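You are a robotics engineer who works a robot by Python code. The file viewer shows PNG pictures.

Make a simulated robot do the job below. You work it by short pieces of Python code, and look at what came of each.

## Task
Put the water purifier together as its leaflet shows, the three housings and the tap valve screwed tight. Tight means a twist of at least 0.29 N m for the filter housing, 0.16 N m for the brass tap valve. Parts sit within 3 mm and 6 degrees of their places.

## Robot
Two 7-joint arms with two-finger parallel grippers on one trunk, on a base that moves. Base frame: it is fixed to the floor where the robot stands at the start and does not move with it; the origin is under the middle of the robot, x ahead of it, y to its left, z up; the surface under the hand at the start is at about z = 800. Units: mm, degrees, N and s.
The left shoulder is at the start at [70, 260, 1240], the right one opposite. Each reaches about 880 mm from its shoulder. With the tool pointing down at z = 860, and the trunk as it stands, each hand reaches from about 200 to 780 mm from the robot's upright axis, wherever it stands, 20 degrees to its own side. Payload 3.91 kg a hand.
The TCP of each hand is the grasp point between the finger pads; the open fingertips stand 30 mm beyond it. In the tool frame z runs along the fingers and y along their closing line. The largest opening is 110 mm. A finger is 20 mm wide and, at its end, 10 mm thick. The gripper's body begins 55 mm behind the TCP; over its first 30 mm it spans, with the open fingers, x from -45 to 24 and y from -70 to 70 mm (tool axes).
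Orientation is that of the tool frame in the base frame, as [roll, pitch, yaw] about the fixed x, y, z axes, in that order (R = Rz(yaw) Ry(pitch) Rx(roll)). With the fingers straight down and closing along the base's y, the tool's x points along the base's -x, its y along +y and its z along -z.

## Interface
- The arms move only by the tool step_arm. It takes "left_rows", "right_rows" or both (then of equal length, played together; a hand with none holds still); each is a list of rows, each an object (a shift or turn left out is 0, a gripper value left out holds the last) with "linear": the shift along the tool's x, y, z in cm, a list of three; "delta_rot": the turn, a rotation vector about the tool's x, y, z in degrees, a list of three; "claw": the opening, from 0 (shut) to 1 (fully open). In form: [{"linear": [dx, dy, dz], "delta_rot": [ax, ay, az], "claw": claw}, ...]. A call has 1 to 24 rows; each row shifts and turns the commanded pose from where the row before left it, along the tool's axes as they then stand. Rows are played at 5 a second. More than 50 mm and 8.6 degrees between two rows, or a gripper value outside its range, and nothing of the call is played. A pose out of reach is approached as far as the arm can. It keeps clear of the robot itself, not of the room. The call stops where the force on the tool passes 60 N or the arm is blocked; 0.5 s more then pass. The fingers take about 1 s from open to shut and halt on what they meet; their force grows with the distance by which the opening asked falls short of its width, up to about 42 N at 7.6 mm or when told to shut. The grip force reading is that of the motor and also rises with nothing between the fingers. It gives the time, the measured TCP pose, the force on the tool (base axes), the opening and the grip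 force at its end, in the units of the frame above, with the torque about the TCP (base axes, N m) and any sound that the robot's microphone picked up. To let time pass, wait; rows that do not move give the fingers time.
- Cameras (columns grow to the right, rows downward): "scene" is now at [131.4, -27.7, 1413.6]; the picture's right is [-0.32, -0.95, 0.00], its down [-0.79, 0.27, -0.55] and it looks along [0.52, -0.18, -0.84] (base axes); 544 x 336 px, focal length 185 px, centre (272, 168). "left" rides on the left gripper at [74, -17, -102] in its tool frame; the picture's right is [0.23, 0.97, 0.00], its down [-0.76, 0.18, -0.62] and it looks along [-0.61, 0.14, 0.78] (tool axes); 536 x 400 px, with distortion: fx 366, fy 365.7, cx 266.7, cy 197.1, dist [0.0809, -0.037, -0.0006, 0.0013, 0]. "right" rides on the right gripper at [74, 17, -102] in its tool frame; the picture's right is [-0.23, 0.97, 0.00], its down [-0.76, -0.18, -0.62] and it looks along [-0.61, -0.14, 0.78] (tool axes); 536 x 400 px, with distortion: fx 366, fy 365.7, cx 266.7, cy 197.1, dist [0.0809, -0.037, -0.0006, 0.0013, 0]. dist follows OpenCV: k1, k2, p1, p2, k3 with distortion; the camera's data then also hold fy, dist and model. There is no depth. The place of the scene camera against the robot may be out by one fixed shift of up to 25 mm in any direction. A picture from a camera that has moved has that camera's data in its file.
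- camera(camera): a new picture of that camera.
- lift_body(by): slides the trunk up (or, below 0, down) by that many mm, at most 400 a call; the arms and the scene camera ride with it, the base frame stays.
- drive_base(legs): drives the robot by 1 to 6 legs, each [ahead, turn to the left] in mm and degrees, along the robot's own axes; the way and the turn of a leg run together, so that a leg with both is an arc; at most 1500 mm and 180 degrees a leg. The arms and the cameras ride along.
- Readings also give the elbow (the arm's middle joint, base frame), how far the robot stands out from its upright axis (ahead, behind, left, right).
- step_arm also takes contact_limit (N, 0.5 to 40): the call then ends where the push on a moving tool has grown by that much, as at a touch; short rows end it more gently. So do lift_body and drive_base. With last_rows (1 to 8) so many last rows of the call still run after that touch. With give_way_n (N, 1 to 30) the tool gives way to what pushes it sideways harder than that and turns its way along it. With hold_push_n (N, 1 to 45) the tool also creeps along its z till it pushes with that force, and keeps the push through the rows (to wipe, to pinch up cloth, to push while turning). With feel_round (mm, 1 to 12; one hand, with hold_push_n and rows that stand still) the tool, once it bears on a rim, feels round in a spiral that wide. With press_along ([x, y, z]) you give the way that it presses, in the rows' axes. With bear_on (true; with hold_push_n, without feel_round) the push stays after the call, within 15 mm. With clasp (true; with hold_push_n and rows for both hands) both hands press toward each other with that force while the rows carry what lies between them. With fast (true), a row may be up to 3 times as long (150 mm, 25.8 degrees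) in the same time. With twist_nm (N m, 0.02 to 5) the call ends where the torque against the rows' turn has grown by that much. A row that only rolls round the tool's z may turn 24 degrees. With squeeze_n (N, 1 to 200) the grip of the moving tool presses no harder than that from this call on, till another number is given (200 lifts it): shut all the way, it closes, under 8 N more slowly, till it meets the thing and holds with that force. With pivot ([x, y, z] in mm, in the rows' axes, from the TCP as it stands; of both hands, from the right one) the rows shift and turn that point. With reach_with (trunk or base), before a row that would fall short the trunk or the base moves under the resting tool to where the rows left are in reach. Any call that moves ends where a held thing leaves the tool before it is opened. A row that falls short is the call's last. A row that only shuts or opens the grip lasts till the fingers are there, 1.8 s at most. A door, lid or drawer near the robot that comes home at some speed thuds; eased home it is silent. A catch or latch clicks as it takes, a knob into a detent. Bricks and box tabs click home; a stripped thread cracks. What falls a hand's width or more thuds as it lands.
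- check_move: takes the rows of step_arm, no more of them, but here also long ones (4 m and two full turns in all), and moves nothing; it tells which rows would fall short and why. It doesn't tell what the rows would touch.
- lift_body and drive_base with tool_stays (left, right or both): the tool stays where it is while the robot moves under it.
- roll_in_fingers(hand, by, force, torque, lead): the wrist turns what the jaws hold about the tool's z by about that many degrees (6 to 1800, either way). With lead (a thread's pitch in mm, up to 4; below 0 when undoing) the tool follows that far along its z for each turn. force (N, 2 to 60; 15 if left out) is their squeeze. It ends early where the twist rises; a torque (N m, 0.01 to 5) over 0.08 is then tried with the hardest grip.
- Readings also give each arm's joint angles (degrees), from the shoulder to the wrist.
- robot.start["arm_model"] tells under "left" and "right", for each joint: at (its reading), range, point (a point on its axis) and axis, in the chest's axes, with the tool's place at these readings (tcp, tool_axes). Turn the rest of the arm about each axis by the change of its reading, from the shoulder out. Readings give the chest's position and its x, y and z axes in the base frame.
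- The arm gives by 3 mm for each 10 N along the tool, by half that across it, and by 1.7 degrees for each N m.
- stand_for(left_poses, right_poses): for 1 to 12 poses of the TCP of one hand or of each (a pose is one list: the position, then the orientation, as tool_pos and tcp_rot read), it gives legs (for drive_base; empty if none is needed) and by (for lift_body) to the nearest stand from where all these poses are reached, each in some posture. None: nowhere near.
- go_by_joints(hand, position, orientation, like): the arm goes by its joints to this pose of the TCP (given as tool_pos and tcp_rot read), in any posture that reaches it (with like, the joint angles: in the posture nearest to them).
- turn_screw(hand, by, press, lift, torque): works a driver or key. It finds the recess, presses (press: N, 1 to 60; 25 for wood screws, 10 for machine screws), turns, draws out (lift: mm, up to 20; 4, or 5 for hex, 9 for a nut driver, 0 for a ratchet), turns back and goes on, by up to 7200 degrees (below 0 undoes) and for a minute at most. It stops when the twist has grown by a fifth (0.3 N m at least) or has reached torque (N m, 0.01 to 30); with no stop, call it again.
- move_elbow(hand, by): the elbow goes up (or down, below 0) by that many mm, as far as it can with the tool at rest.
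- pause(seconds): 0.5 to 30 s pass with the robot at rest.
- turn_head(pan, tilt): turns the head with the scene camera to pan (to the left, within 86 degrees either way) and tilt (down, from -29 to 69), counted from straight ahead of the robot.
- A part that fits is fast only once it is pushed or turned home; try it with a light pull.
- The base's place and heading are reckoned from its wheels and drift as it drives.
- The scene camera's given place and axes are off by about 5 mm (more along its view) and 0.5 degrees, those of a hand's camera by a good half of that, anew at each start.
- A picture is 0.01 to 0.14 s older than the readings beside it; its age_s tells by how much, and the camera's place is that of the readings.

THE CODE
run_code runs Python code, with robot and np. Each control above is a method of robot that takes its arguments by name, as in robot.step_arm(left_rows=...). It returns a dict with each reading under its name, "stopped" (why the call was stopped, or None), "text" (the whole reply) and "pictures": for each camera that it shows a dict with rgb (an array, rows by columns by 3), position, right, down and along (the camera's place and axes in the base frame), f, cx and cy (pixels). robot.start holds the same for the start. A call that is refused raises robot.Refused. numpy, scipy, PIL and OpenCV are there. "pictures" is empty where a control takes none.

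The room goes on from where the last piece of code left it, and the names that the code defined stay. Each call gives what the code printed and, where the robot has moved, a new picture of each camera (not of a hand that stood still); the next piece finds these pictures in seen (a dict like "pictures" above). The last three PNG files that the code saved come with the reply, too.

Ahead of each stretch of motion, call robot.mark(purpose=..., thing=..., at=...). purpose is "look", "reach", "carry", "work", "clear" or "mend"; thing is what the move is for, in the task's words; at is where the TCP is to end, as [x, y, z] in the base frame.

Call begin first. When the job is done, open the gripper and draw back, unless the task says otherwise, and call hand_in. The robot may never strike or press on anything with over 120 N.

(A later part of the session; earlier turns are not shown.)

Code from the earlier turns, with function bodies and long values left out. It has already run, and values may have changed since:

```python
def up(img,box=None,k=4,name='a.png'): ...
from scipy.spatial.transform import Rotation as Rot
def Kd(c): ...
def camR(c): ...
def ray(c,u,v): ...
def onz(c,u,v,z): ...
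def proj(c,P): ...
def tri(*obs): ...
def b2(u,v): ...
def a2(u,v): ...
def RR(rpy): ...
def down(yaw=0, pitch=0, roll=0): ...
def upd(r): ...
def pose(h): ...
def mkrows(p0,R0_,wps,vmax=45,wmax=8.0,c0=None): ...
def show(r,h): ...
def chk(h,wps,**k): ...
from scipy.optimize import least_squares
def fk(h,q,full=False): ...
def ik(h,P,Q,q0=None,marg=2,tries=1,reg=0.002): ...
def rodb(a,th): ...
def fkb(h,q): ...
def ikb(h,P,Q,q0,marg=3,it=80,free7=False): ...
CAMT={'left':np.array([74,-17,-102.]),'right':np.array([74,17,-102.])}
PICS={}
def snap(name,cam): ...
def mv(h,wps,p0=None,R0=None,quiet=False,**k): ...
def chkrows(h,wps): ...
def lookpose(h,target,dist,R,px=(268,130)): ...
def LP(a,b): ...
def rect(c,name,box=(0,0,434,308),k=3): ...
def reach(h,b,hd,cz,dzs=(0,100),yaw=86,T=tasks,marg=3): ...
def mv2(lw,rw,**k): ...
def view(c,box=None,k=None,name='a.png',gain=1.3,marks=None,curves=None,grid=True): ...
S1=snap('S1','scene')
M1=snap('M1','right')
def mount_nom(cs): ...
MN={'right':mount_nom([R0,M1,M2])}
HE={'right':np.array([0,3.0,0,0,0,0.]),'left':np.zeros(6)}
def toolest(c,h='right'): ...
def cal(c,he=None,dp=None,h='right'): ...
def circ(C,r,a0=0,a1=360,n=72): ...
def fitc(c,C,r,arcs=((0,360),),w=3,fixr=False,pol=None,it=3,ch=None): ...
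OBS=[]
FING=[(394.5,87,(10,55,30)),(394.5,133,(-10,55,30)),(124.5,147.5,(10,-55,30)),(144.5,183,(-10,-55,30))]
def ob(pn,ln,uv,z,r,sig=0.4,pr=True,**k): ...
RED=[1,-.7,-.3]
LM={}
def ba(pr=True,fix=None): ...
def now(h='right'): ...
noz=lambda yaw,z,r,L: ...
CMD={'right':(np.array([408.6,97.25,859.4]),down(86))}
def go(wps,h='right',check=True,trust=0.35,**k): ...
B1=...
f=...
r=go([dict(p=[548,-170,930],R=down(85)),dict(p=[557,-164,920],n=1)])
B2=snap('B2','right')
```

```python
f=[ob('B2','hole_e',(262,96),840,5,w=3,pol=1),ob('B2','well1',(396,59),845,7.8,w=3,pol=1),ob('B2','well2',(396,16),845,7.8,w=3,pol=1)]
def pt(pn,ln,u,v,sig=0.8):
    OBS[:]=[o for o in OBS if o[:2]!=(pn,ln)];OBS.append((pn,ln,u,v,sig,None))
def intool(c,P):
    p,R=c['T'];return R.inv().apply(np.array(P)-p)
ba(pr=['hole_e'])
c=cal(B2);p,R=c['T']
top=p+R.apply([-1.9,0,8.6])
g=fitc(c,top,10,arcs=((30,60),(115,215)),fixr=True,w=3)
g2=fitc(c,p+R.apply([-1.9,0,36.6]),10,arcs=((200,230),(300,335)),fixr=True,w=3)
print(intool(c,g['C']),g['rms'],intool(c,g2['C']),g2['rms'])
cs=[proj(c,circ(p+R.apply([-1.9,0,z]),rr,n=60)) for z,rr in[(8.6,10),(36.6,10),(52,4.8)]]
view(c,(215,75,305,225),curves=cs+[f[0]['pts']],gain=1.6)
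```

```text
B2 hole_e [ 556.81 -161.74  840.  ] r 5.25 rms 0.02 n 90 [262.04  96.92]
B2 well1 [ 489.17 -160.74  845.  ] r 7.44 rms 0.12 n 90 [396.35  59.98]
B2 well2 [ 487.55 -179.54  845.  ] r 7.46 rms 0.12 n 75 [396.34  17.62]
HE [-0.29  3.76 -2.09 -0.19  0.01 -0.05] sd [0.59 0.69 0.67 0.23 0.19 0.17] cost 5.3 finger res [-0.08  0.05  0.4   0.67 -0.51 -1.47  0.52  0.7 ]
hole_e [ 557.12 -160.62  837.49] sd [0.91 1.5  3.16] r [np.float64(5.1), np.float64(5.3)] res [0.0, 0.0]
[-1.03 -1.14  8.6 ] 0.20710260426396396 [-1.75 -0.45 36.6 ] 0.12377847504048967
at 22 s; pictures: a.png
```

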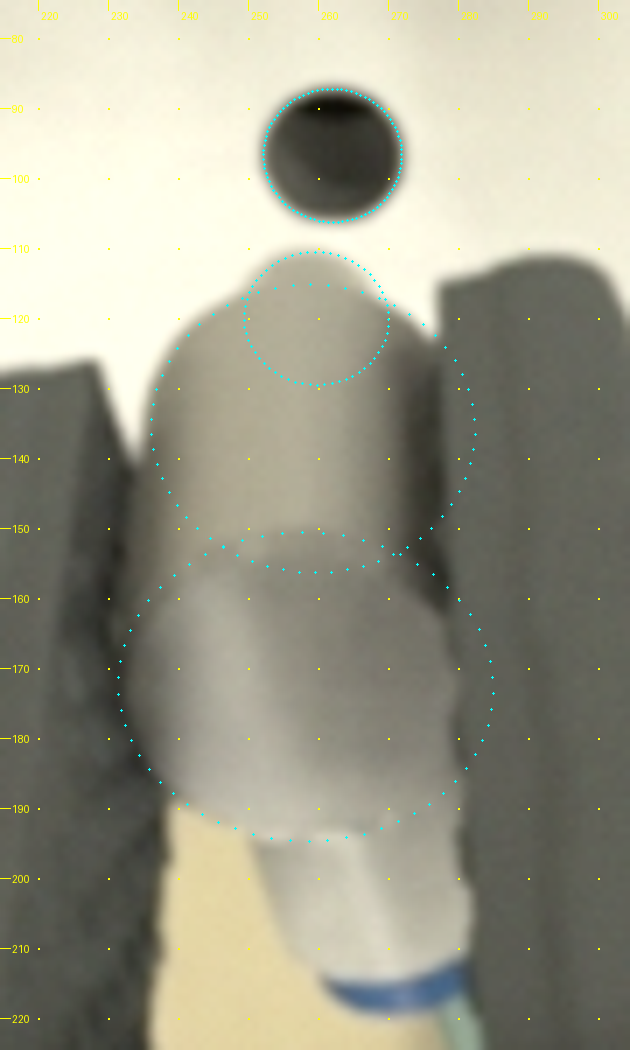

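```python
OFF=np.array([-1.8,-0.4,0])
def tcpfor(P,R,off,z): return np.r_[(np.array(P)-R.apply(off))[:2],z]
def step_to(T,R=None,h='right',**k):
    # a short move, reckoned from where the hand is measured to be
    p,Rm=now(h); pc,Rc=CMD[h]; CMD[h]=((p+pc)/2,Rc)
    w={a:k.pop(a) for a in('v','n','c') if a in k}
    return go([dict(p=T,R=R,**w)],h,**k)
r=step_to(tcpfor(LM['hole_e'],down(85),OFF,899),down(85),v=12)
B3=snap('B3','right')
f=[ob('B3','hole_e',LM['hole_e'],838,5.25,w=3,pol=1,arcs=((170,370),),fixr=True),ob('B3','well1',(489,-160,0),843,7.5,w=4,pol=1),ob('B3','well2',(487.4,-179,0),843,7.5,w=4,pol=1)]
ba(pr=['hole_e','well1','well2']);c=cal(B3);print(c['T'][0],intool(c,LM['hole_e']))
view(c,(215,20,450,160),curves=[g['pts'] for g in f],gain=1.3)
```

```text
t 23.0 stop: None | right pos [557.3, -163.7, 900.0] rot [-179.9, -0.1, -95.0] F [0.0, -0.6, -0.3] M [0.0, 0.01, 0.0] open 18.6 gf 41.9 J [89.9, 45.5, -121.7, 104.8, -59.2, -8.0, 82.5]
   err [ 0.75 -1.13  0.21] [-0.11 -0.14  0.09]
B3 hole_e [ 556.93 -160.74  838.  ] r 5.25 rms 0.12 n 45 [262.   112.86]
B3 well1 [ 488.35 -159.62  843.  ] r 7.58 rms 0.10 n 90 [412.48  73.47]
B3 well2 [ 486.69 -178.66  843.  ] r 7.59 rms 0.13 n 90 [413.78  26.82]
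HE [-0.27  3.75 -2.08 -0.19 -0.   -0.05] sd [0.58 0.68 0.67 0.23 0.18 0.17] cost 5.4 finger res [-0.07  0.06  0.4   0.68 -0.51 -1.49  0.52  0.68]
hole_e [ 557.   -160.74  837.87] sd [0.73 1.37 2.94] r [np.float64(5.1), np.float64(5.3), np.float64(5.3)] res [0.0, 0.1, 0.1]
well1 [ 489.18 -160.96  845.8 ] sd [1.92 3.49 7.74] r [np.float64(7.4), np.float64(7.4)] res [0.0, 0.0]
well2 [ 487.71 -179.88  846.4 ] sd [2.23 2.96 8.71] r [np.float64(7.4), np.float64(7.4)] res [0.0, 0.0]
[ 557.39 -163.52  899.14] [-2.85  0.79 61.27]
at 23 s; pictures: scene, right, a.png
```

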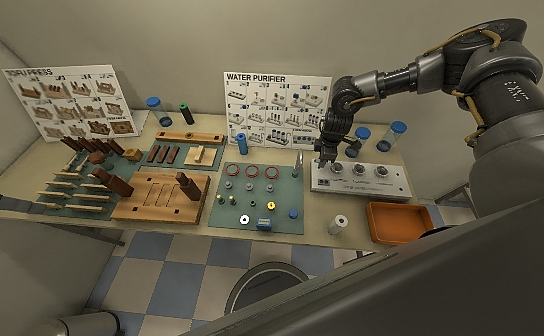

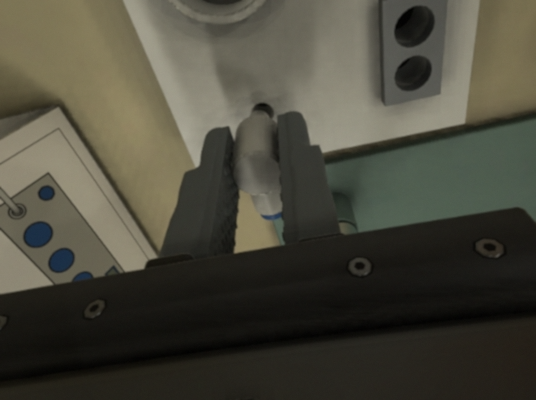

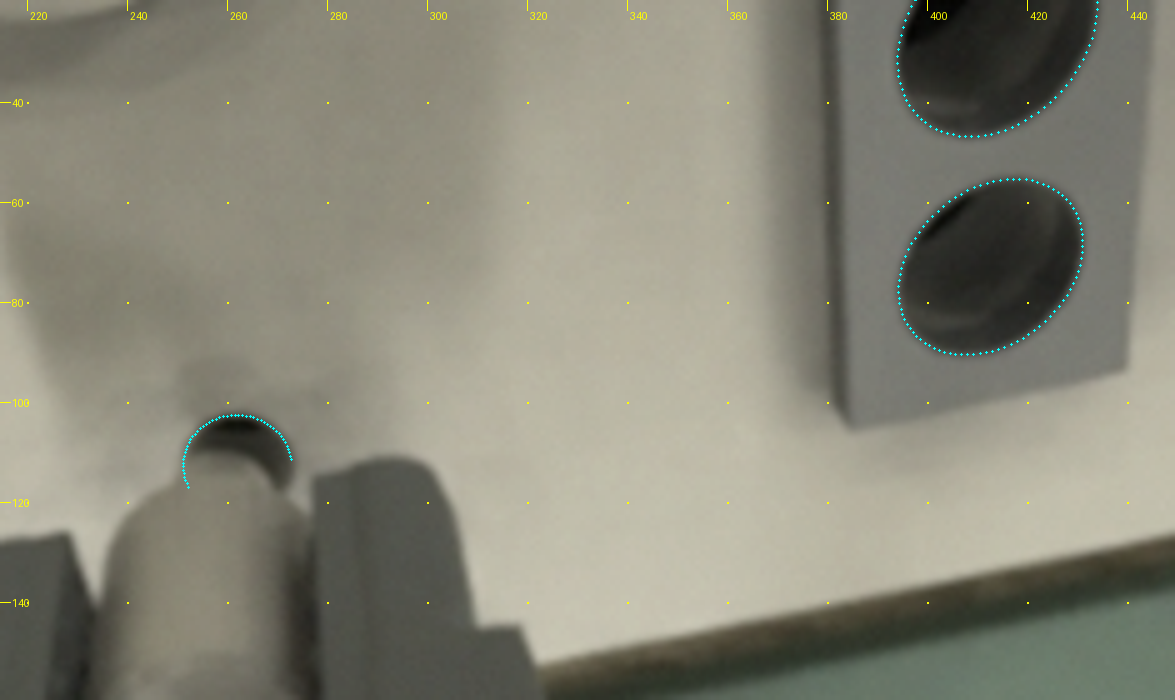

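```python
def rel(ds,h='right',**k):
    p,R=CMD[h];w=[]
    for d in ds:
        d=dict(d);p=p+np.array(d.pop('d',[0,0,0]),float);w.append(dict(d,p=p))
    return go(w,h,**k)
def corr(c,P,off):
    e=intool(c,P)-np.array(off); d=c['T'][1].apply([e[0],e[1],0]); d[2]=0; return d
robot.mark(purpose='work',thing='elbow fitting',at=[556.5,-162.4,874])
d=corr(cal(B3),LM['hole_e'],OFF);print(d)
r=rel([dict(d=d+[0,0,-3],n=2),dict(d=[0,0,-24],v=3)],contact_limit=6)
B4=snap('B4','right');print(cal(B4)['T'][0]);view(cal(B4),(200,60,330,200))
```

```text
[-1.09  1.15  0.  ]
t 25.4 stop: None | right pos [556.4, -161.6, 872.9] rot [-180.0, -0.1, -94.9] F [-0.3, -0.7, 4.5] M [-0.07, 0.14, 0.04] open 18.6 gf 41.9 J [86.5, 44.3, -121.7, 101.8, -57.0, -9.1, 80.8]
   err [0.48 0.11 1.24] [-0.09  0.04  0.1 ]
    ['heard: snap']
[ 556.22 -161.52  873.32]
at 25 s; pictures: scene, right, a.png
```

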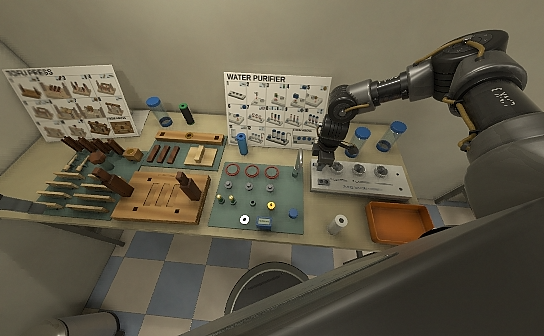

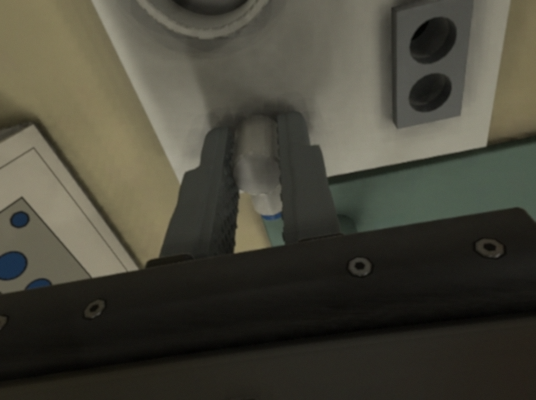

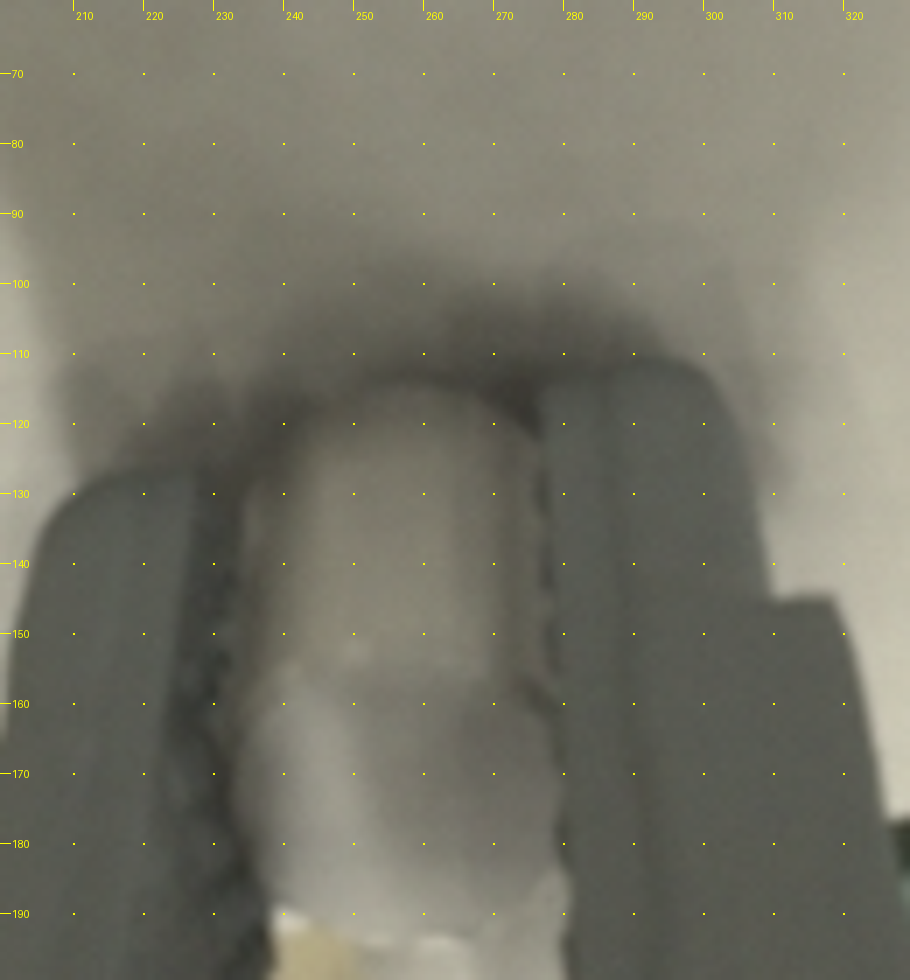

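```python
def nudge(dz,h='right',n=2,hold=2,**k):
    # small vertical step from the commanded pose, with still rows for a mean force
    p,R=CMD[h];q=p+[0,0,dz]
    r=mv(h,[dict(p=q,n=n),dict(p=q,n=hold)] if hold else [dict(p=q,n=n)],p0=p,R0=R,**k)
    CMD[h]=(q,R) if not r['stopped'] else now(h)
    extra=[l for l in r['text'].split('\n') if not l.startswith(('time_s','left_','right_','trunk','robot x','stands','chest','head','left joints','right joints'))]
    if extra: print('   ',extra)
    return r
r=nudge(-3);print(now()[0])
r=nudge(5.5);print(now()[0])
```

```text
t 26.2 stop: None | right pos [556.5, -161.6, 872.9] rot [-180.0, -0.2, -94.9] F [-0.2, -3.1, 15.4] M [-0.09, 0.17, 0.02] open 18.6 gf 41.4 J [86.4, 44.2, -121.6, 101.6, -57.0, -9.1, 80.7]
[ 556.31 -161.58  873.33]
t 27.1 stop: None | right pos [556.5, -161.6, 872.9] rot [-180.0, -0.1, -94.9] F [-0.3, 1.4, -1.0] M [-0.02, 0.09, 0.0] open 18.6 gf 41.9 J [86.4, 44.5, -121.5, 102.0, -57.1, -9.2, 80.8]
[ 556.35 -161.6   873.33]
at 27 s; pictures: scene
```

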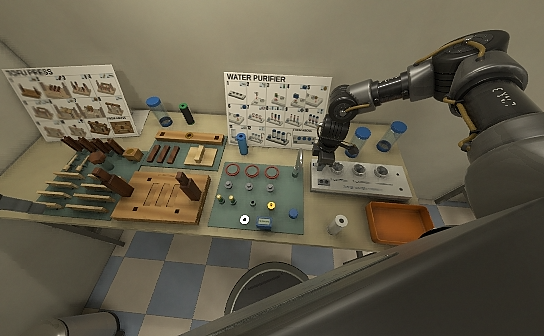

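```python
r=nudge(0.9,n=1);print(now()[0])
```

```text
t 27.8 stop: None | right pos [556.5, -161.6, 872.9] rot [-180.0, -0.1, -94.9] F [-0.2, 3.4, -2.5] M [0.04, 0.07, 0.01] open 18.6 gf 42.0 J [86.4, 44.5, -121.5, 102.1, -57.1, -9.3, 80.8]
[ 556.34 -161.59  873.34]
at 28 s; pictures: scene
```

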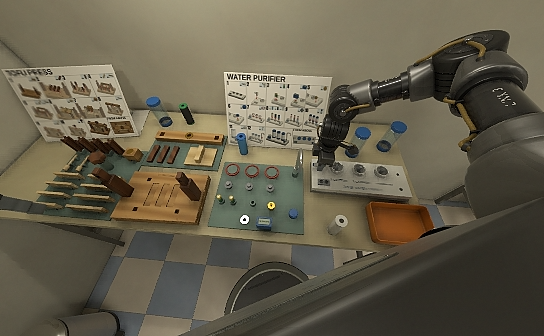

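```python
ZP=837.0
f=[ob('B4','well1',LM['well1'],845,7.5,w=4,pol=1),ob('B4','well2',LM['well2'],845,7.5,w=4,pol=1)]
robot.mark(purpose='clear',thing='elbow fitting',at=[545,-165,935])
p,R=CMD['right']
r=go([dict(p=p,c=38,n=2),dict(p=p+[0,0,30],n=1),dict(p=[535,-170,940],n=1)])
B5=snap('B5','right');view(cal(B5),(130,0,460,250),k=3,name='b.png')
robot.mark(purpose='reach',thing='battery',at=[413,175,862])
r=go([dict(p=[470,-150,965]),dict(p=[406,-100,975]),dict(p=[404,-20,975]),dict(p=[410,130,925]),dict(p=[413.3,170,900],R=down(85),v=25)])
M4=snap('M4','right');view(cal(M4),(130,0,460,250),k=3)
```

```text
B4 well1 [ 489.03 -161.27  845.  ] r 7.43 rms 0.06 n 90 [429.45  92.92]
B4 well2 [ 487.44 -179.89  845.  ] r 7.43 rms 0.12 n 90 [432.38  40.95]
t 30.7 stop: None | right pos [537.2, -171.6, 935.3] rot [-179.9, -0.1, -94.9] F [0.7, 0.9, -0.5] M [-0.01, -0.01, 0.02] open 37.6 gf 0.2 J [93.6, 49.0, -119.1, 112.9, -64.7, -7.8, 86.9]
   err [ 2.08 -1.1  -4.51] [-0.03  0.01  0.07]
t 33.5 stop: None | right pos [412.7, 170.7, 903.3] rot [-180.0, -0.2, -94.9] F [-0.1, 0.7, -0.4] M [0.01, -0.01, 0.02] open 37.6 gf 0.2 J [86.3, -5.5, -114.4, 89.1, -66.1, -3.2, 119.9]
   err [-0.39  0.22  3.12] [-0.19  0.06  0.13]
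at 34 s; pictures: scene, right, b.png, a.png
```

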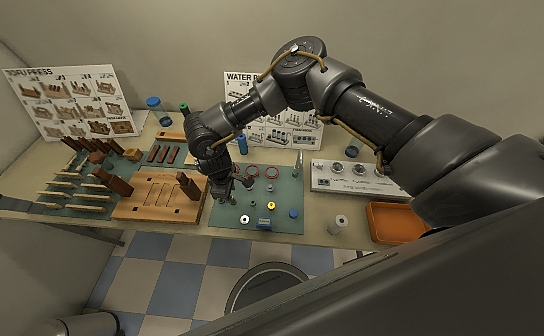

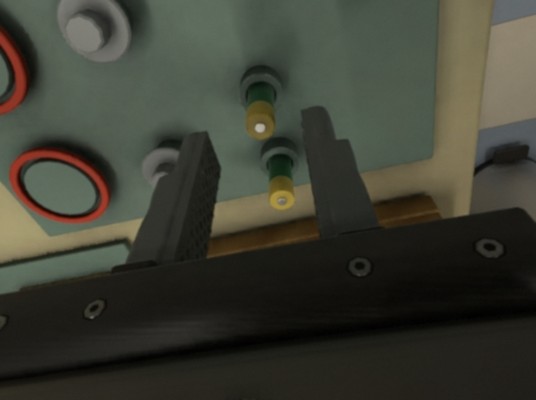

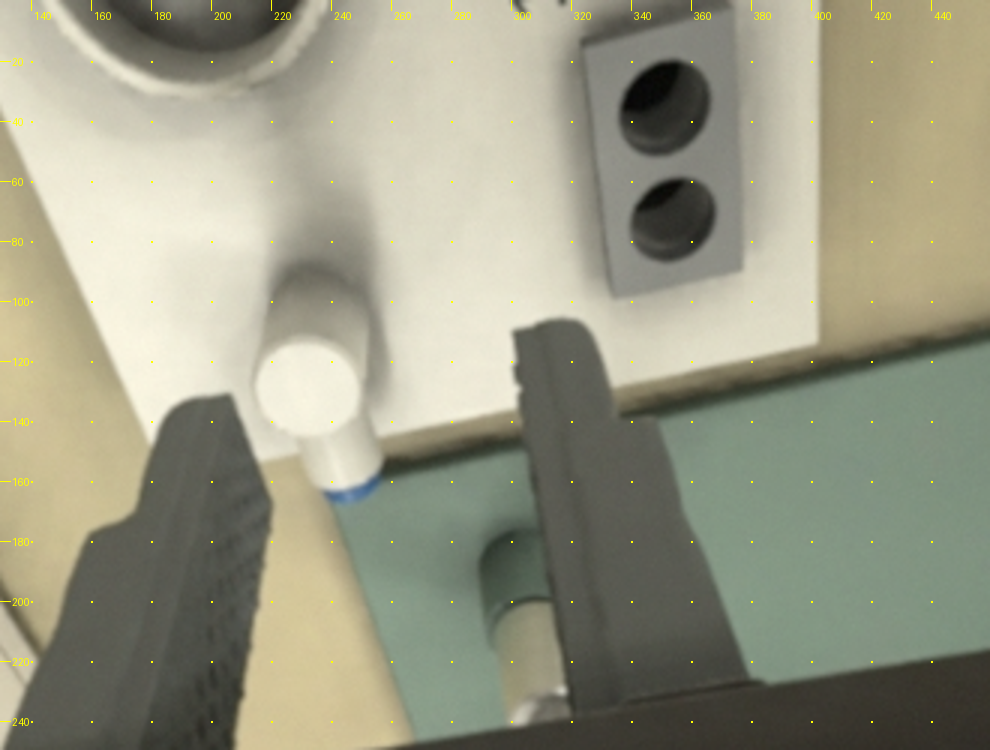

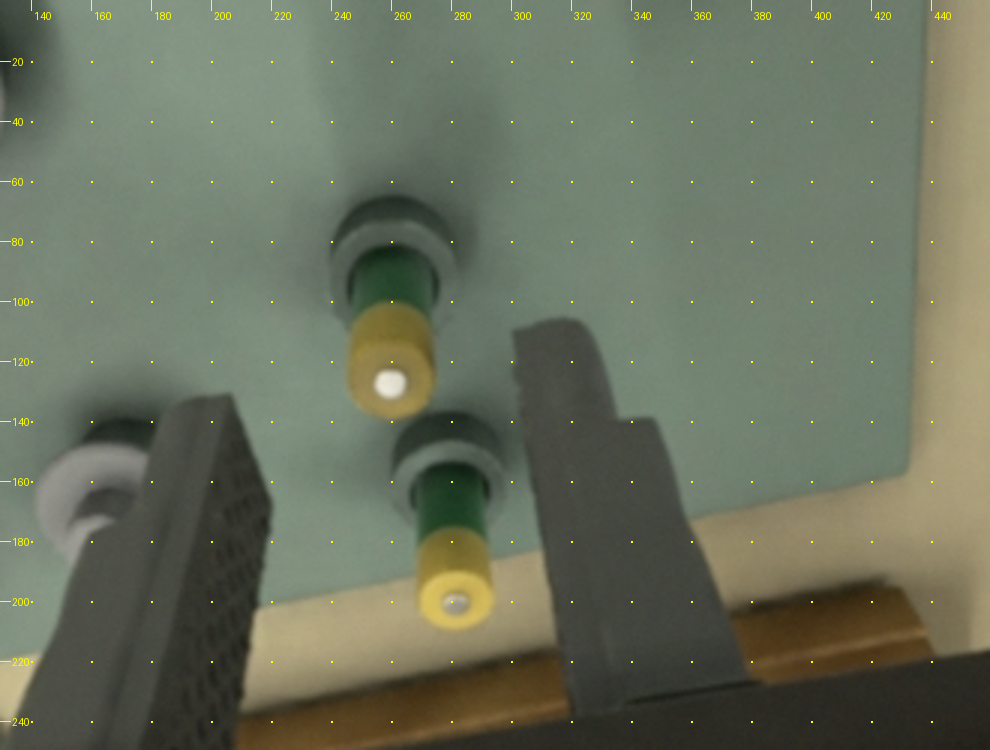

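```python
YEL=[.6,.4,-.6]
f=[ob('M4','bat2',(260,125.5),853,7,w=2.5,pol=-1,ch=[1,0,-.3],arcs=((-20,200),),fixr=True),ob('M4','bat1',(281.5,199.5),853,7,w=2.5,pol=-1,ch=[1,0,-.3]),ob('M4','ring1',(60,186),817,29.4,pol=-1,ch=RED),ob('M4','cap2',LM['cap2'],836,7.1,pol=-1)]
g=[ob('B5','well1',LM['well1'],845,7.5,w=4,pol=1),ob('B5','well2',LM['well2'],845,7.5,w=4,pol=1),ob('B5','elbow_in',(232,129),865,10,pol=-1,arcs=((130,410),))]
ba()
view(cal(M4),(0,0,320,240),curves=[x['pts'] for x in f])
c=cal(B5);E=g[2]['C'];view(c,(190,70,290,190),name='b.png',curves=noz(85,856,7.3,27))
```

```text
M4 bat2 [413.8  173.72 853.  ] r 7.00 rms 0.37 n 55 [259.29 125.9 ]
M4 bat1 [416.52 219.13 853.  ] r 6.63 rms 0.12 n 90 [281.59 199.71]
M4 ring1 [555.78 194.8  817.  ] r 29.16 rms 0.19 n 90 [ 60.2  189.26]
M4 cap2 [475.41 117.62 836.  ] r 6.86 rms 0.24 n 90 [83.28 34.44]
B5 well1 [ 487.95 -161.16  845.  ] r 7.37 rms 0.11 n 90 [353.83  73.18]
B5 well2 [ 486.32 -179.85  845.  ] r 7.37 rms 0.13 n 90 [351.07  36.14]
B5 elbow_in [ 556.11 -159.82  865.  ] r 9.15 rms 0.14 n 70 [232.26 129.92]
HE [-0.25  3.93 -2.03 -0.15 -0.02  0.  ] sd [0.54 0.62 0.66 0.21 0.16 0.15] cost 8.0 finger res [-0.11 -0.    0.41  0.63 -0.51 -1.39  0.56  0.75]
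ring2 [549.69 112.7  817.26] sd [1.13 0.86 1.55] r [np.float64(29.5), np.float64(29.4), np.float64(29.0)] res [0.2, 0.2, 0.1]
elbow [408.51  99.3  851.06] sd [0.51 0.99 2.13] r [np.float64(10.0), np.float64(10.0), np.float64(10.0)] res [0.2, 0.2, 0.1]
ring3 [543.4   30.28 818.73] sd [0.99 0.74 1.46] r [np.float64(29.3), np.float64(29.4)] res [0.0, 0.0]
ring1 [556.26 194.99 816.29] sd [1.71 1.41 2.15] r [np.float64(29.6), np.float64(29.3)] res [0.1, 0.1]
cap2 [475.05 117.5  835.75] sd [0.75 0.69 1.4 ] r [np.float64(7.0), np.float64(7.2), np.float64(6.9)] res [0.5, 0.1, 0.2]
bat2 [413.24 172.99 854.54] sd [0.53 1.18 1.73] r [np.float64(6.8), np.float64(6.8), np.float64(6.9)] res [0.2, 0.1, 0.1]
bat1 [416.2  218.45 853.93] sd [0.76 2.75 3.24] r [np.float64(6.7), np.float64(6.6)] res [0.2, 0.1]
washer [347.09 122.11 816.99] sd [ 2.    4.85 10.25] r [np.float64(15.4), np.float64(15.4)] res [0.2, 0.2]
hole_e [ 556.75 -161.18  838.5 ] sd [0.66 1.3  2.82] r [np.float64(5.1), np.float64(5.3), np.float64(5.2)] res [0.0, 0.1, 0.1]
well1 [ 487.8  -158.85  840.67] sd [0.85 1.59 3.28] r [np.float64(7.6), np.float64(7.7), np.float64(7.7), np.float64(7.5)] res [0.1, 0.1, 0.0, 0.2]
well2 [ 486.11 -178.06  840.63] sd [0.92 1.29 3.44] r [np.float64(7.6), np.float64(7.7), np.float64(7.7), np.float64(7.5)] res [0.1, 0.1, 0.0, 0.1]
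at 34 s; pictures: a.png, b.png
```

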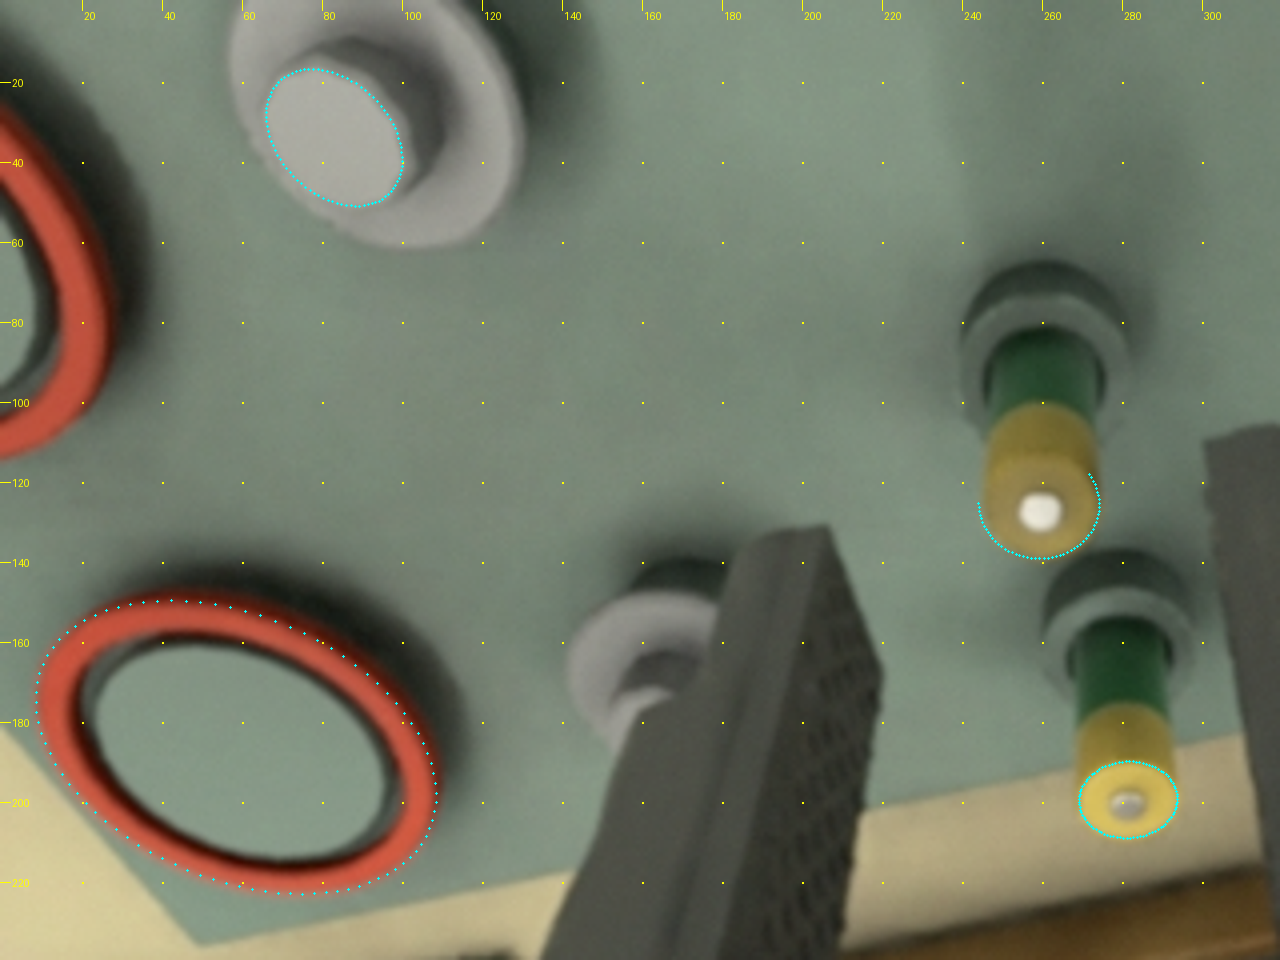

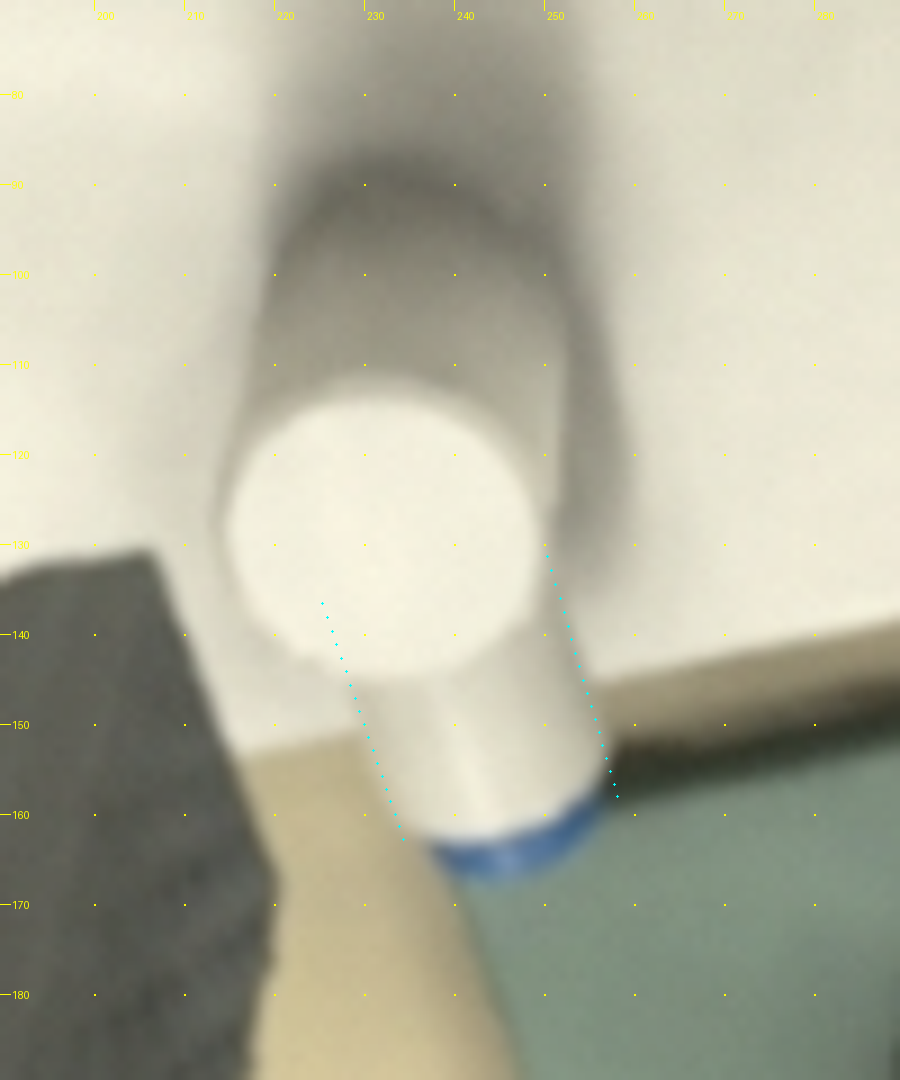

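```python
ZK={'hole_e':(837,0.8)}
def ba(pr=True):
    pn=sorted({o[0] for o in OBS}); cnt={}
    for o in OBS: cnt[o[1]]=cnt.get(o[1],0)+1
    ln=[l for l in cnt if cnt[l]>1 or l in ZK]
    pn=[p for p in pn if any(o[0]==p and o[1] in ln for o in OBS)]
    x0=[HE['right']]+[PICS[p].get('dp',np.zeros(6)) for p in pn]
    for l in ln:
        if l not in LM:
            oo=[(cal(PICS[o[0]]),o[2],o[3]) for o in OBS if o[1]==l]
            LM[l]=onz(*oo[-1],ZK[l][0]) if l in ZK else tri(*oo)[0]
    x0=np.concatenate(x0+[LM[l] for l in ln]);npn=len(pn)
    O=[o for o in OBS if o[1] in ln];pi=np.array([pn.index(o[0]) for o in O]);li=np.array([ln.index(o[1]) for o in O])
    UV=np.array([o[2:4] for o in O]);SG=np.array([o[4] for o in O])[:,None]
    T=[toolest(PICS[p]) for p in pn];TP=np.array([t[0] for t in T]);TR=Rot.concatenate([t[1] for t in T])
    SP=np.array([PICS[p].get('sp',0.6) for p in pn])[:,None]
    K,D=Kd(M1);zi=[ln.index(l) for l in ZK if l in ln];zv=np.array([ZK[l] for l in ZK if l in ln])
    FP=np.array([g[2] for g in FING],float);FU=np.array([g[:2] for g in FING])
    def pj(Q):
        a=Q[:,0]/Q[:,2];b=Q[:,1]/Q[:,2];r2=a*a+b*b;k=1+D[0]*r2+D[1]*r2*r2
        return np.c_[K[0,0]*(a*k+2*D[2]*a*b+D[3]*(r2+2*a*a))+K[0,2],K[1,1]*(b*k+D[2]*(r2+2*b*b)+2*D[3]*a*b)+K[1,2]]
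    def f(x):
        he=x[:6];dp=x[6:6+6*npn].reshape(-1,6);L=x[6+6*npn:].reshape(-1,3)
        R=Rot.from_rotvec(dp[:,3:],degrees=True)*TR;M=(Rot.from_rotvec(he[3:],degrees=True)*MN['right']).inv();t=CAMT['right']+he[:3]
        Q=M.apply(R[pi].inv().apply(L[li]-(TP+dp[:,:3])[pi])-t)
        return np.concatenate([he[:3]/2.5,he[3:]/0.3,(dp[:,:3]/SP).ravel(),(dp[:,3:]/0.1).ravel(),((pj(Q)-UV)/SG).ravel(),(L[zi,2]-zv[:,0])/zv[:,1],((pj(M.apply(FP-t))-FU)/1.2).ravel()])
    o=least_squares(f,x0,loss='soft_l1',f_scale=2,max_nfev=15)
    x=o.x;HE['right']=x[:6]
    for i,p in enumerate(pn): PICS[p]['dp']=x[6+6*i:12+6*i]
    for j,l in enumerate(ln): LM[l]=x[6+6*npn+3*j:9+6*npn+3*j]
    sd=np.sqrt(np.diag(np.linalg.inv(o.jac.T@o.jac)))
    print('HE',x[:6],'cost',round(o.cost,1))
    for j,l in enumerate(ln):
        if pr is True or (pr and l in pr):
            oo=[o_ for o_ in OBS if o_[1]==l]
            print(l,LM[l],'sd',sd[6+6*npn+3*j:9+6*npn+3*j],'r',[round(float(o_[5]*np.linalg.norm(LM[l]-cal(PICS[o_[0]])['position'])),1) if o_[5] else None for o_ in oo],'res',[round(float(np.linalg.norm(proj(cal(PICS[o_[0]]),LM[l])[0]-o_[2:4])),1) for o_ in oo])
ba(pr=['bat1','bat2','well1','well2'])
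STILL=dict(n=1)
b=LM['bat2']
r=go([dict(p=[b[0],b[1],868],c=30,v=18),dict(n=1),dict(c=0,n=1)])
G2=snap('G2','right');print(intool(cal(G2),b))
view(cal(G2),(200,70,330,220),gain=1.7)
```

```text
HE [-0.28  3.81 -2.01 -0.19 -0.01  0.  ] cost 7.5
bat2 [413.21 172.98 854.52] sd [0.57 1.28 1.85] r [6.8, 6.8, 6.9] res [0.2, 0.1, 0.1]
bat1 [416.17 218.47 853.85] sd [0.8  2.87 3.35] r [6.7, 6.6] res [0.2, 0.1]
well1 [ 487.8  -158.77  840.56] sd [0.93 1.73 3.59] r [7.6, 7.7, 7.7, 7.5] res [0.1, 0.1, 0.0, 0.2]
well2 [ 486.11 -178.    840.52] sd [1.01 1.39 3.77] r [7.7, 7.7, 7.7, 7.5] res [0.1, 0.1, 0.0, 0.1]
t 35.5 stop: None | right pos [413.7, 175.7, 868.1] rot [180.0, 0.1, -94.9] F [-1.2, -0.1, -0.9] M [0.01, 0.01, -0.03] open 12.8 gf 42.1 J [82.4, -6.6, -116.4, 84.0, -63.7, -4.9, 116.4]
   err [0.78 2.56 0.7 ] [0.17 0.03 0.12]
[ 2.64  0.55 14.18]
at 36 s; pictures: scene, right, a.png
```

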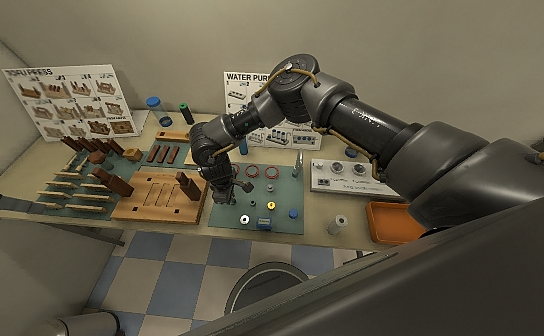

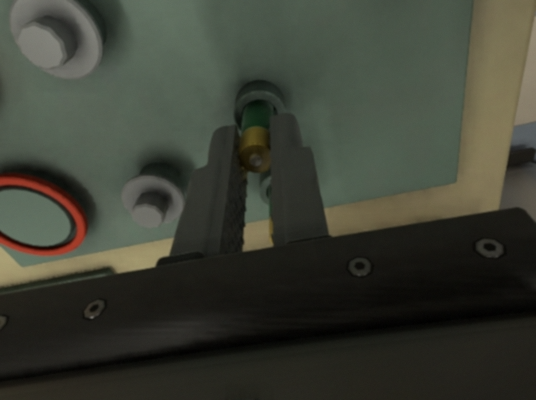

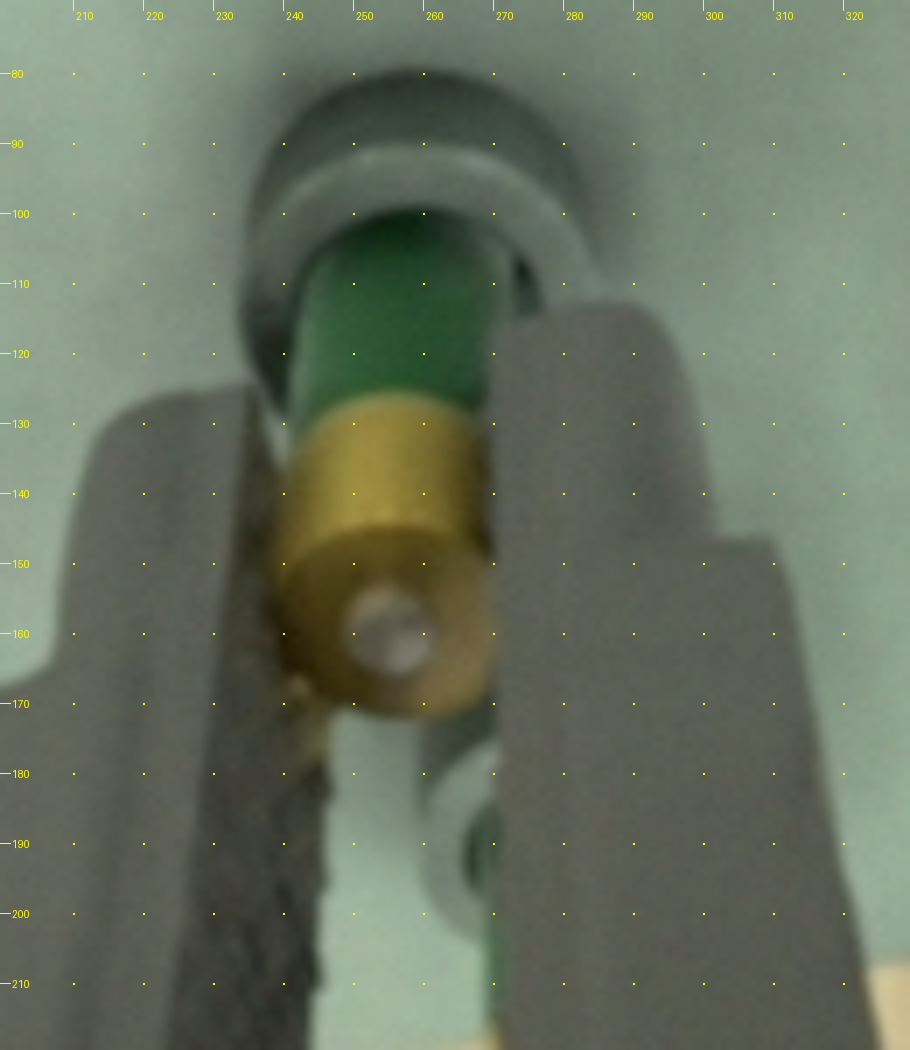

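```python
robot.mark(purpose='carry',thing='battery',at=[488,-157,885])
OFF=np.array([2.6,0,0]);p,R=CMD['right']
W1=np.array([488.3,-159.9,843]);T=tcpfor(W1,down(85),OFF,919)
r=go([dict(p=p+[0,0,24],v=12),dict(p=[410,130,935]),dict(p=[406,-20,972]),dict(p=[410,-100,972]),dict(p=T+[-12,4,22]),dict(p=T,R=down(85),n=2),STILL])
B6=snap('B6','right');c=cal(B6);p,R=c['T']
f=[ob('B6','well2',LM['well2'],843,7.6,w=4,pol=1),ob('B6','well1',LM['well1'],843,7.6,w=4,pol=1,arcs=((170,370),),fixr=True)]
g=fitc(c,p+R.apply([2.6,0,14.5]),6.9,arcs=((40,300),),fixr=True,w=3);print(intool(c,g['C']),g['rms'])
g2=fitc(c,p+R.apply([2.6,0,64.5]),6.9,arcs=((200,340),),fixr=True,w=4,pol=-1,ch=[-.5,1,-.5]);print(intool(c,g2['C']),g2['rms'])
view(c,(200,30,330,190),gain=1.7,curves=[x['pts'] for x in f+[g,g2]])
```

```text
t 39.1 stop: None | right pos [487.4, -160.4, 918.9] rot [-179.9, 0.1, -94.9] F [0.1, 0.1, 0.3] M [0.02, 0.01, -0.01] open 12.8 gf 42.0 J [89.5, 47.6, -119.0, 121.0, -64.4, -14.9, 95.2]
   err [-1.52 -2.25 -0.57] [ 0.1  -0.05  0.13]
B6 well2 [ 487.13 -178.24  843.  ] r 7.52 rms 0.12 n 90 [246.58  59.63]
B6 well1 [ 488.85 -159.24  843.  ] r 7.60 rms 0.12 n 50 [256.23  97.07]
[ 2.14 -1.27 14.5 ] 0.41493022430172793
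[ 0.37 -0.26 64.5 ] 0.30036080957076017
at 39 s; pictures: scene, right, a.png
```

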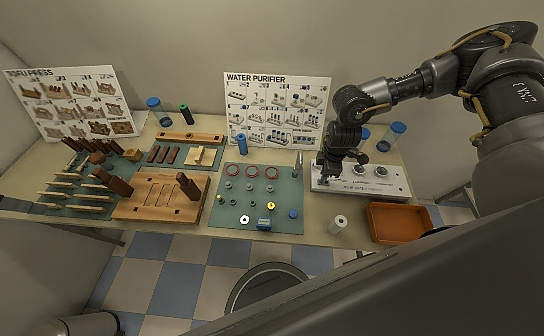

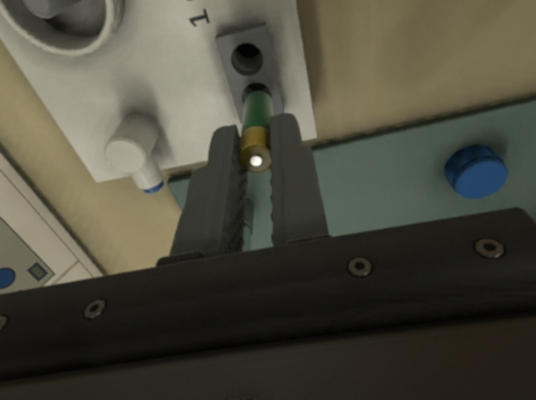

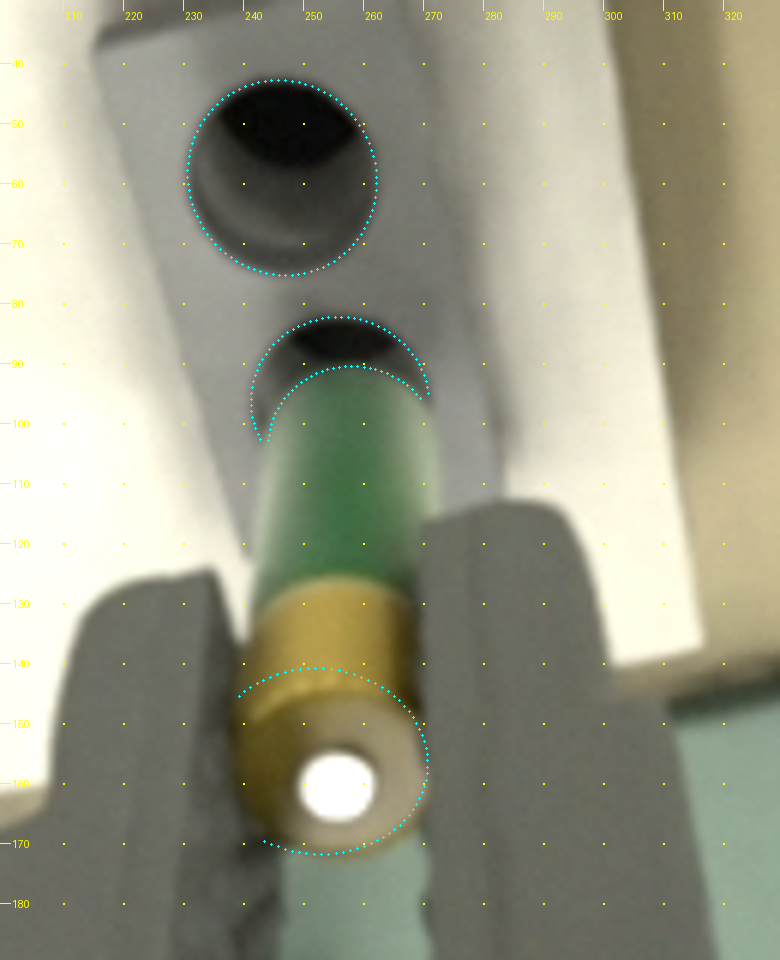

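```python
f=[ob('B6','elbow_in',(125,153),865,9.2,pol=-1,arcs=((130,410),)),ob('B6','knob',(480,177),825,15,w=3,pol=-1,ch=[-.5,0,1],arcs=((0,200),))]
ZK['elbow_in']=(865,1.0)
for pn,uv in [('B2',(444.8,105.7)),('B5',(402,114)),('B6',(316.5,137))]: pt(pn,'c_fl',*uv)
for pn,uv in [('B1',(146.5,200)),('B6',(96,181.5))]: pt(pn,'c_bl',*uv)
ZK['c_fl']=(837,.8);ZK['c_bl']=(837,.8)
ba(pr=['well1','well2','elbow_in','hole_e','c_fl','c_bl','knob'])
c=cal(B6);print(c['T'][0],intool(c,LM['well1']))
def pix_tool(c,u,v,zt):
    p,R=c['T'];o,rr=ray(c,u,v);o=R.inv().apply(o-p);rr=R.inv().apply(rr);return o+rr*(zt-o[2])/rr[2]
print(pix_tool(c,255.5,158,14.5),pix_tool(c,255.5,158,16))
```

```text
B6 elbow_in [ 557.56 -158.54  865.  ] r 9.62 rms 0.25 n 52 [125.91 156.67]
B6 knob [371.65 -50.85 825.  ] r 15.07 rms 0.14 n 50 [481.14 180.74]
HE [-0.32  3.76 -2.04 -0.23  0.01  0.04] cost 8.9
hole_e [ 556.99 -160.53  837.02] sd [0.46 0.58 0.76] r [5.1, 5.3, 5.3] res [0.0, 0.1, 0.1]
knob [372.87 -53.97 827.91] sd [2.59 5.88 6.4 ] r [14.9, 14.8] res [0.0, 0.0]
well1 [ 488.47 -159.93  843.36] sd [0.44 0.65 1.09] r [7.5, 7.6, 7.5, 7.4, 7.6] res [0.1, 0.1, 0.1, 0.1, 0.0]
well2 [ 486.77 -178.81  843.26] sd [0.45 0.57 1.09] r [7.5, 7.6, 7.5, 7.4, 7.5] res [0.1, 0.1, 0.1, 0.1, 0.0]
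elbow_in [ 556.85 -159.42  865.31] sd [0.57 0.61 0.86] r [9.1, 9.6] res [0.2, 0.2]
c_fl [ 464.84 -123.96  836.89] sd [0.56 0.74 0.75] r [None, None, None] res [0.1, 0.1, 0.2]
c_bl [ 601.56 -135.95  836.98] sd [0.95 0.86 0.79] r [None, None] res [0.3, 0.2]
[ 486.81 -159.96  918.15] [-0.04 -1.61 74.79]
[ 1.43 -0.34 14.5 ] [ 0.52 -0.61 16.  ]
at 39 s; pictures: none, as the robot has not moved
```

```python
robot.mark(purpose='work',thing='battery',at=[488,-159,880])
d=corr(cal(B6),LM['well1'],[1.0,-0.3,0]);print(d)
r=rel([dict(d=d+[0,0,-6],n=2),dict(d=[0,0,-37],v=3)],contact_limit=6)
B7=snap('B7','right');print(cal(B7)['T'][0]);view(cal(B7),(200,50,330,200),gain=1.6)
```

```text
[1.4  0.92 0.  ]
t 40.8 stop: stopped in row 6 (right hand): the force on the tool changed by as much as was asked; the commanded pose now lies on the row's line, as far along as the tool got | right pos [491.6, -158.0, 906.6] rot [-179.9, 0.1, -94.9] F [0.1, 0.5, 0.8] M [0.0, -0.02, 0.0] open 12.7 gf 42.1 J [88.6, 46.8, -120.1, 119.0, -62.5, -15.4, 93.9]
    ["stopped in row 6 (right hand): the force on the tool changed by as much as was asked; the commanded pose now lies on the row's line, as far along as the tool got"]
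[ 490.73 -158.27  907.62]
at 41 s; pictures: scene, right, a.png
```

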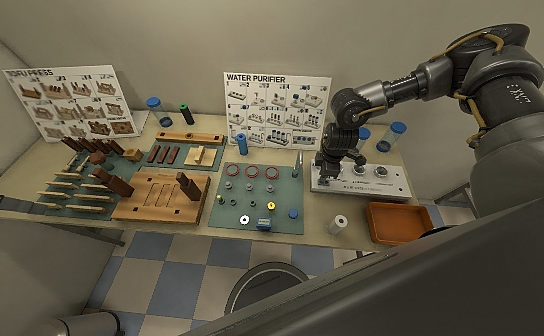

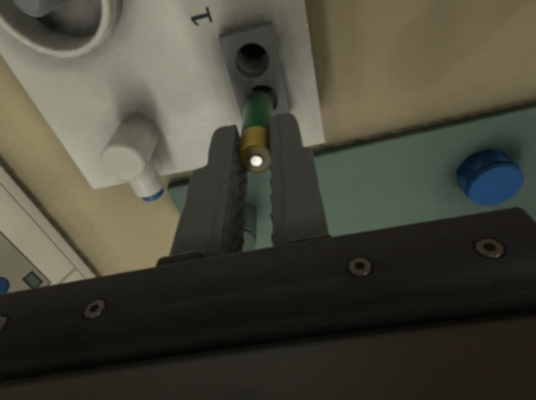

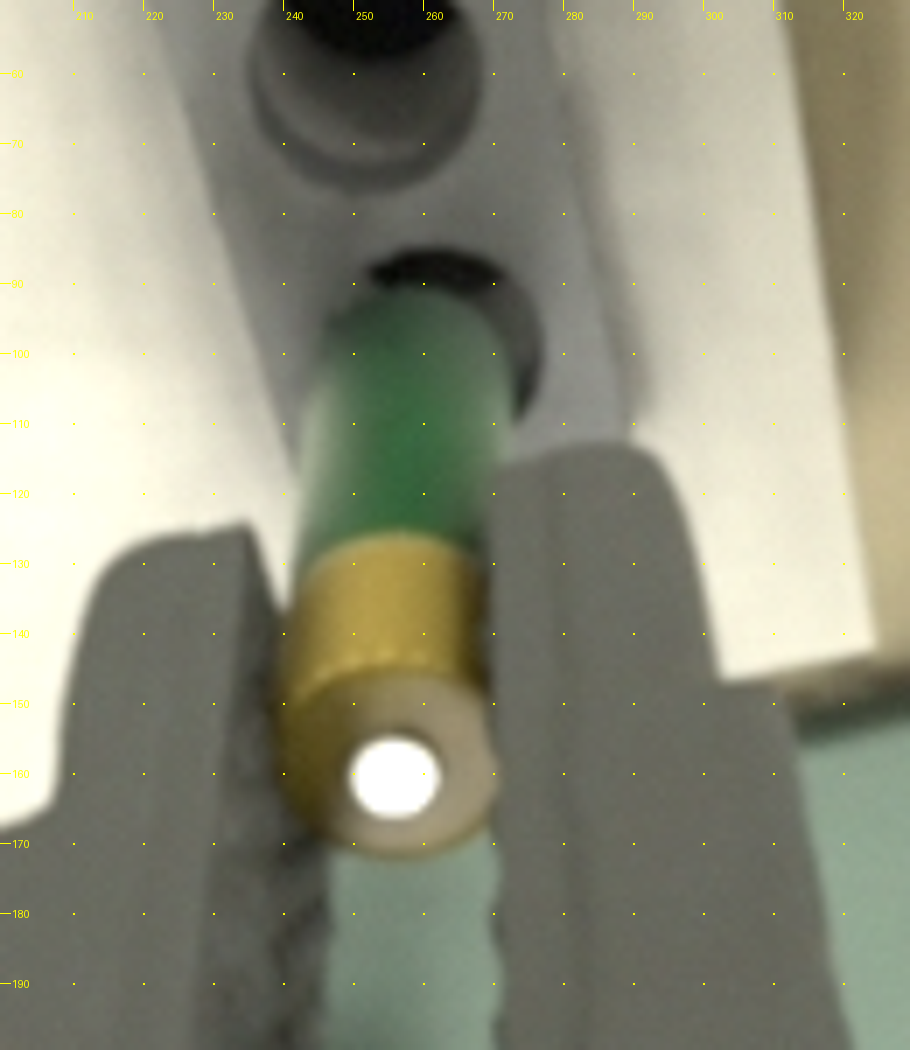

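```python
c=cal(B7);p,R=c['T']
f=[ob('B7','well2',LM['well2'],843.3,7.55,w=4,pol=1)]
zt=p[2]-843.3
g2=fitc(c,p+R.apply([0.6,-0.3,zt]),6.9,arcs=((230,340),),fixr=True,w=3,pol=-1,ch=[-.5,1,-.5])
w1=f[0]['C']+(LM['well1']-LM['well2'])
print(intool(c,g2['C']),intool(c,w1))
d=corr(c,w1,intool(c,g2['C']));print(d)
robot.mark(purpose='work',thing='battery',at=[488,-159,880])
r=rel([dict(d=d*0.5+[0,0,1.5],n=1),dict(d=d*0.5,n=1),dict(d=[0,0,-33],v=3)],contact_limit=6)
B8=snap('B8','right');print(cal(B8)['T'][0]);view(cal(B8),(200,50,330,200),gain=1.6)
```

```text
B7 well2 [ 487.11 -179.1   843.3 ] r 7.51 rms 0.12 n 90 [251.66  60.74]
[ 0.16 -0.37 64.32] [ 2.21  1.78 64.21]
[-2.32 -1.86  0.  ]
t 44.0 stop: stopped in row 13 (right hand): the force on the tool changed by as much as was asked; the commanded pose now lies on the row's line, as far along as the tool got | right pos [489.0, -156.9, 880.0] rot [180.0, 0.0, -94.9] F [0.2, -0.1, -0.2] M [-0.03, 0.03, 0.01] open 12.7 gf 41.9 J [84.6, 46.1, -120.2, 116.1, -60.1, -17.7, 91.4]
    ["stopped in row 13 (right hand): the force on the tool changed by as much as was asked; the commanded pose now lies on the row's line, as far along as the tool got"]
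[ 488.71 -157.61  879.91]
at 44 s; pictures: scene, right, a.png
```

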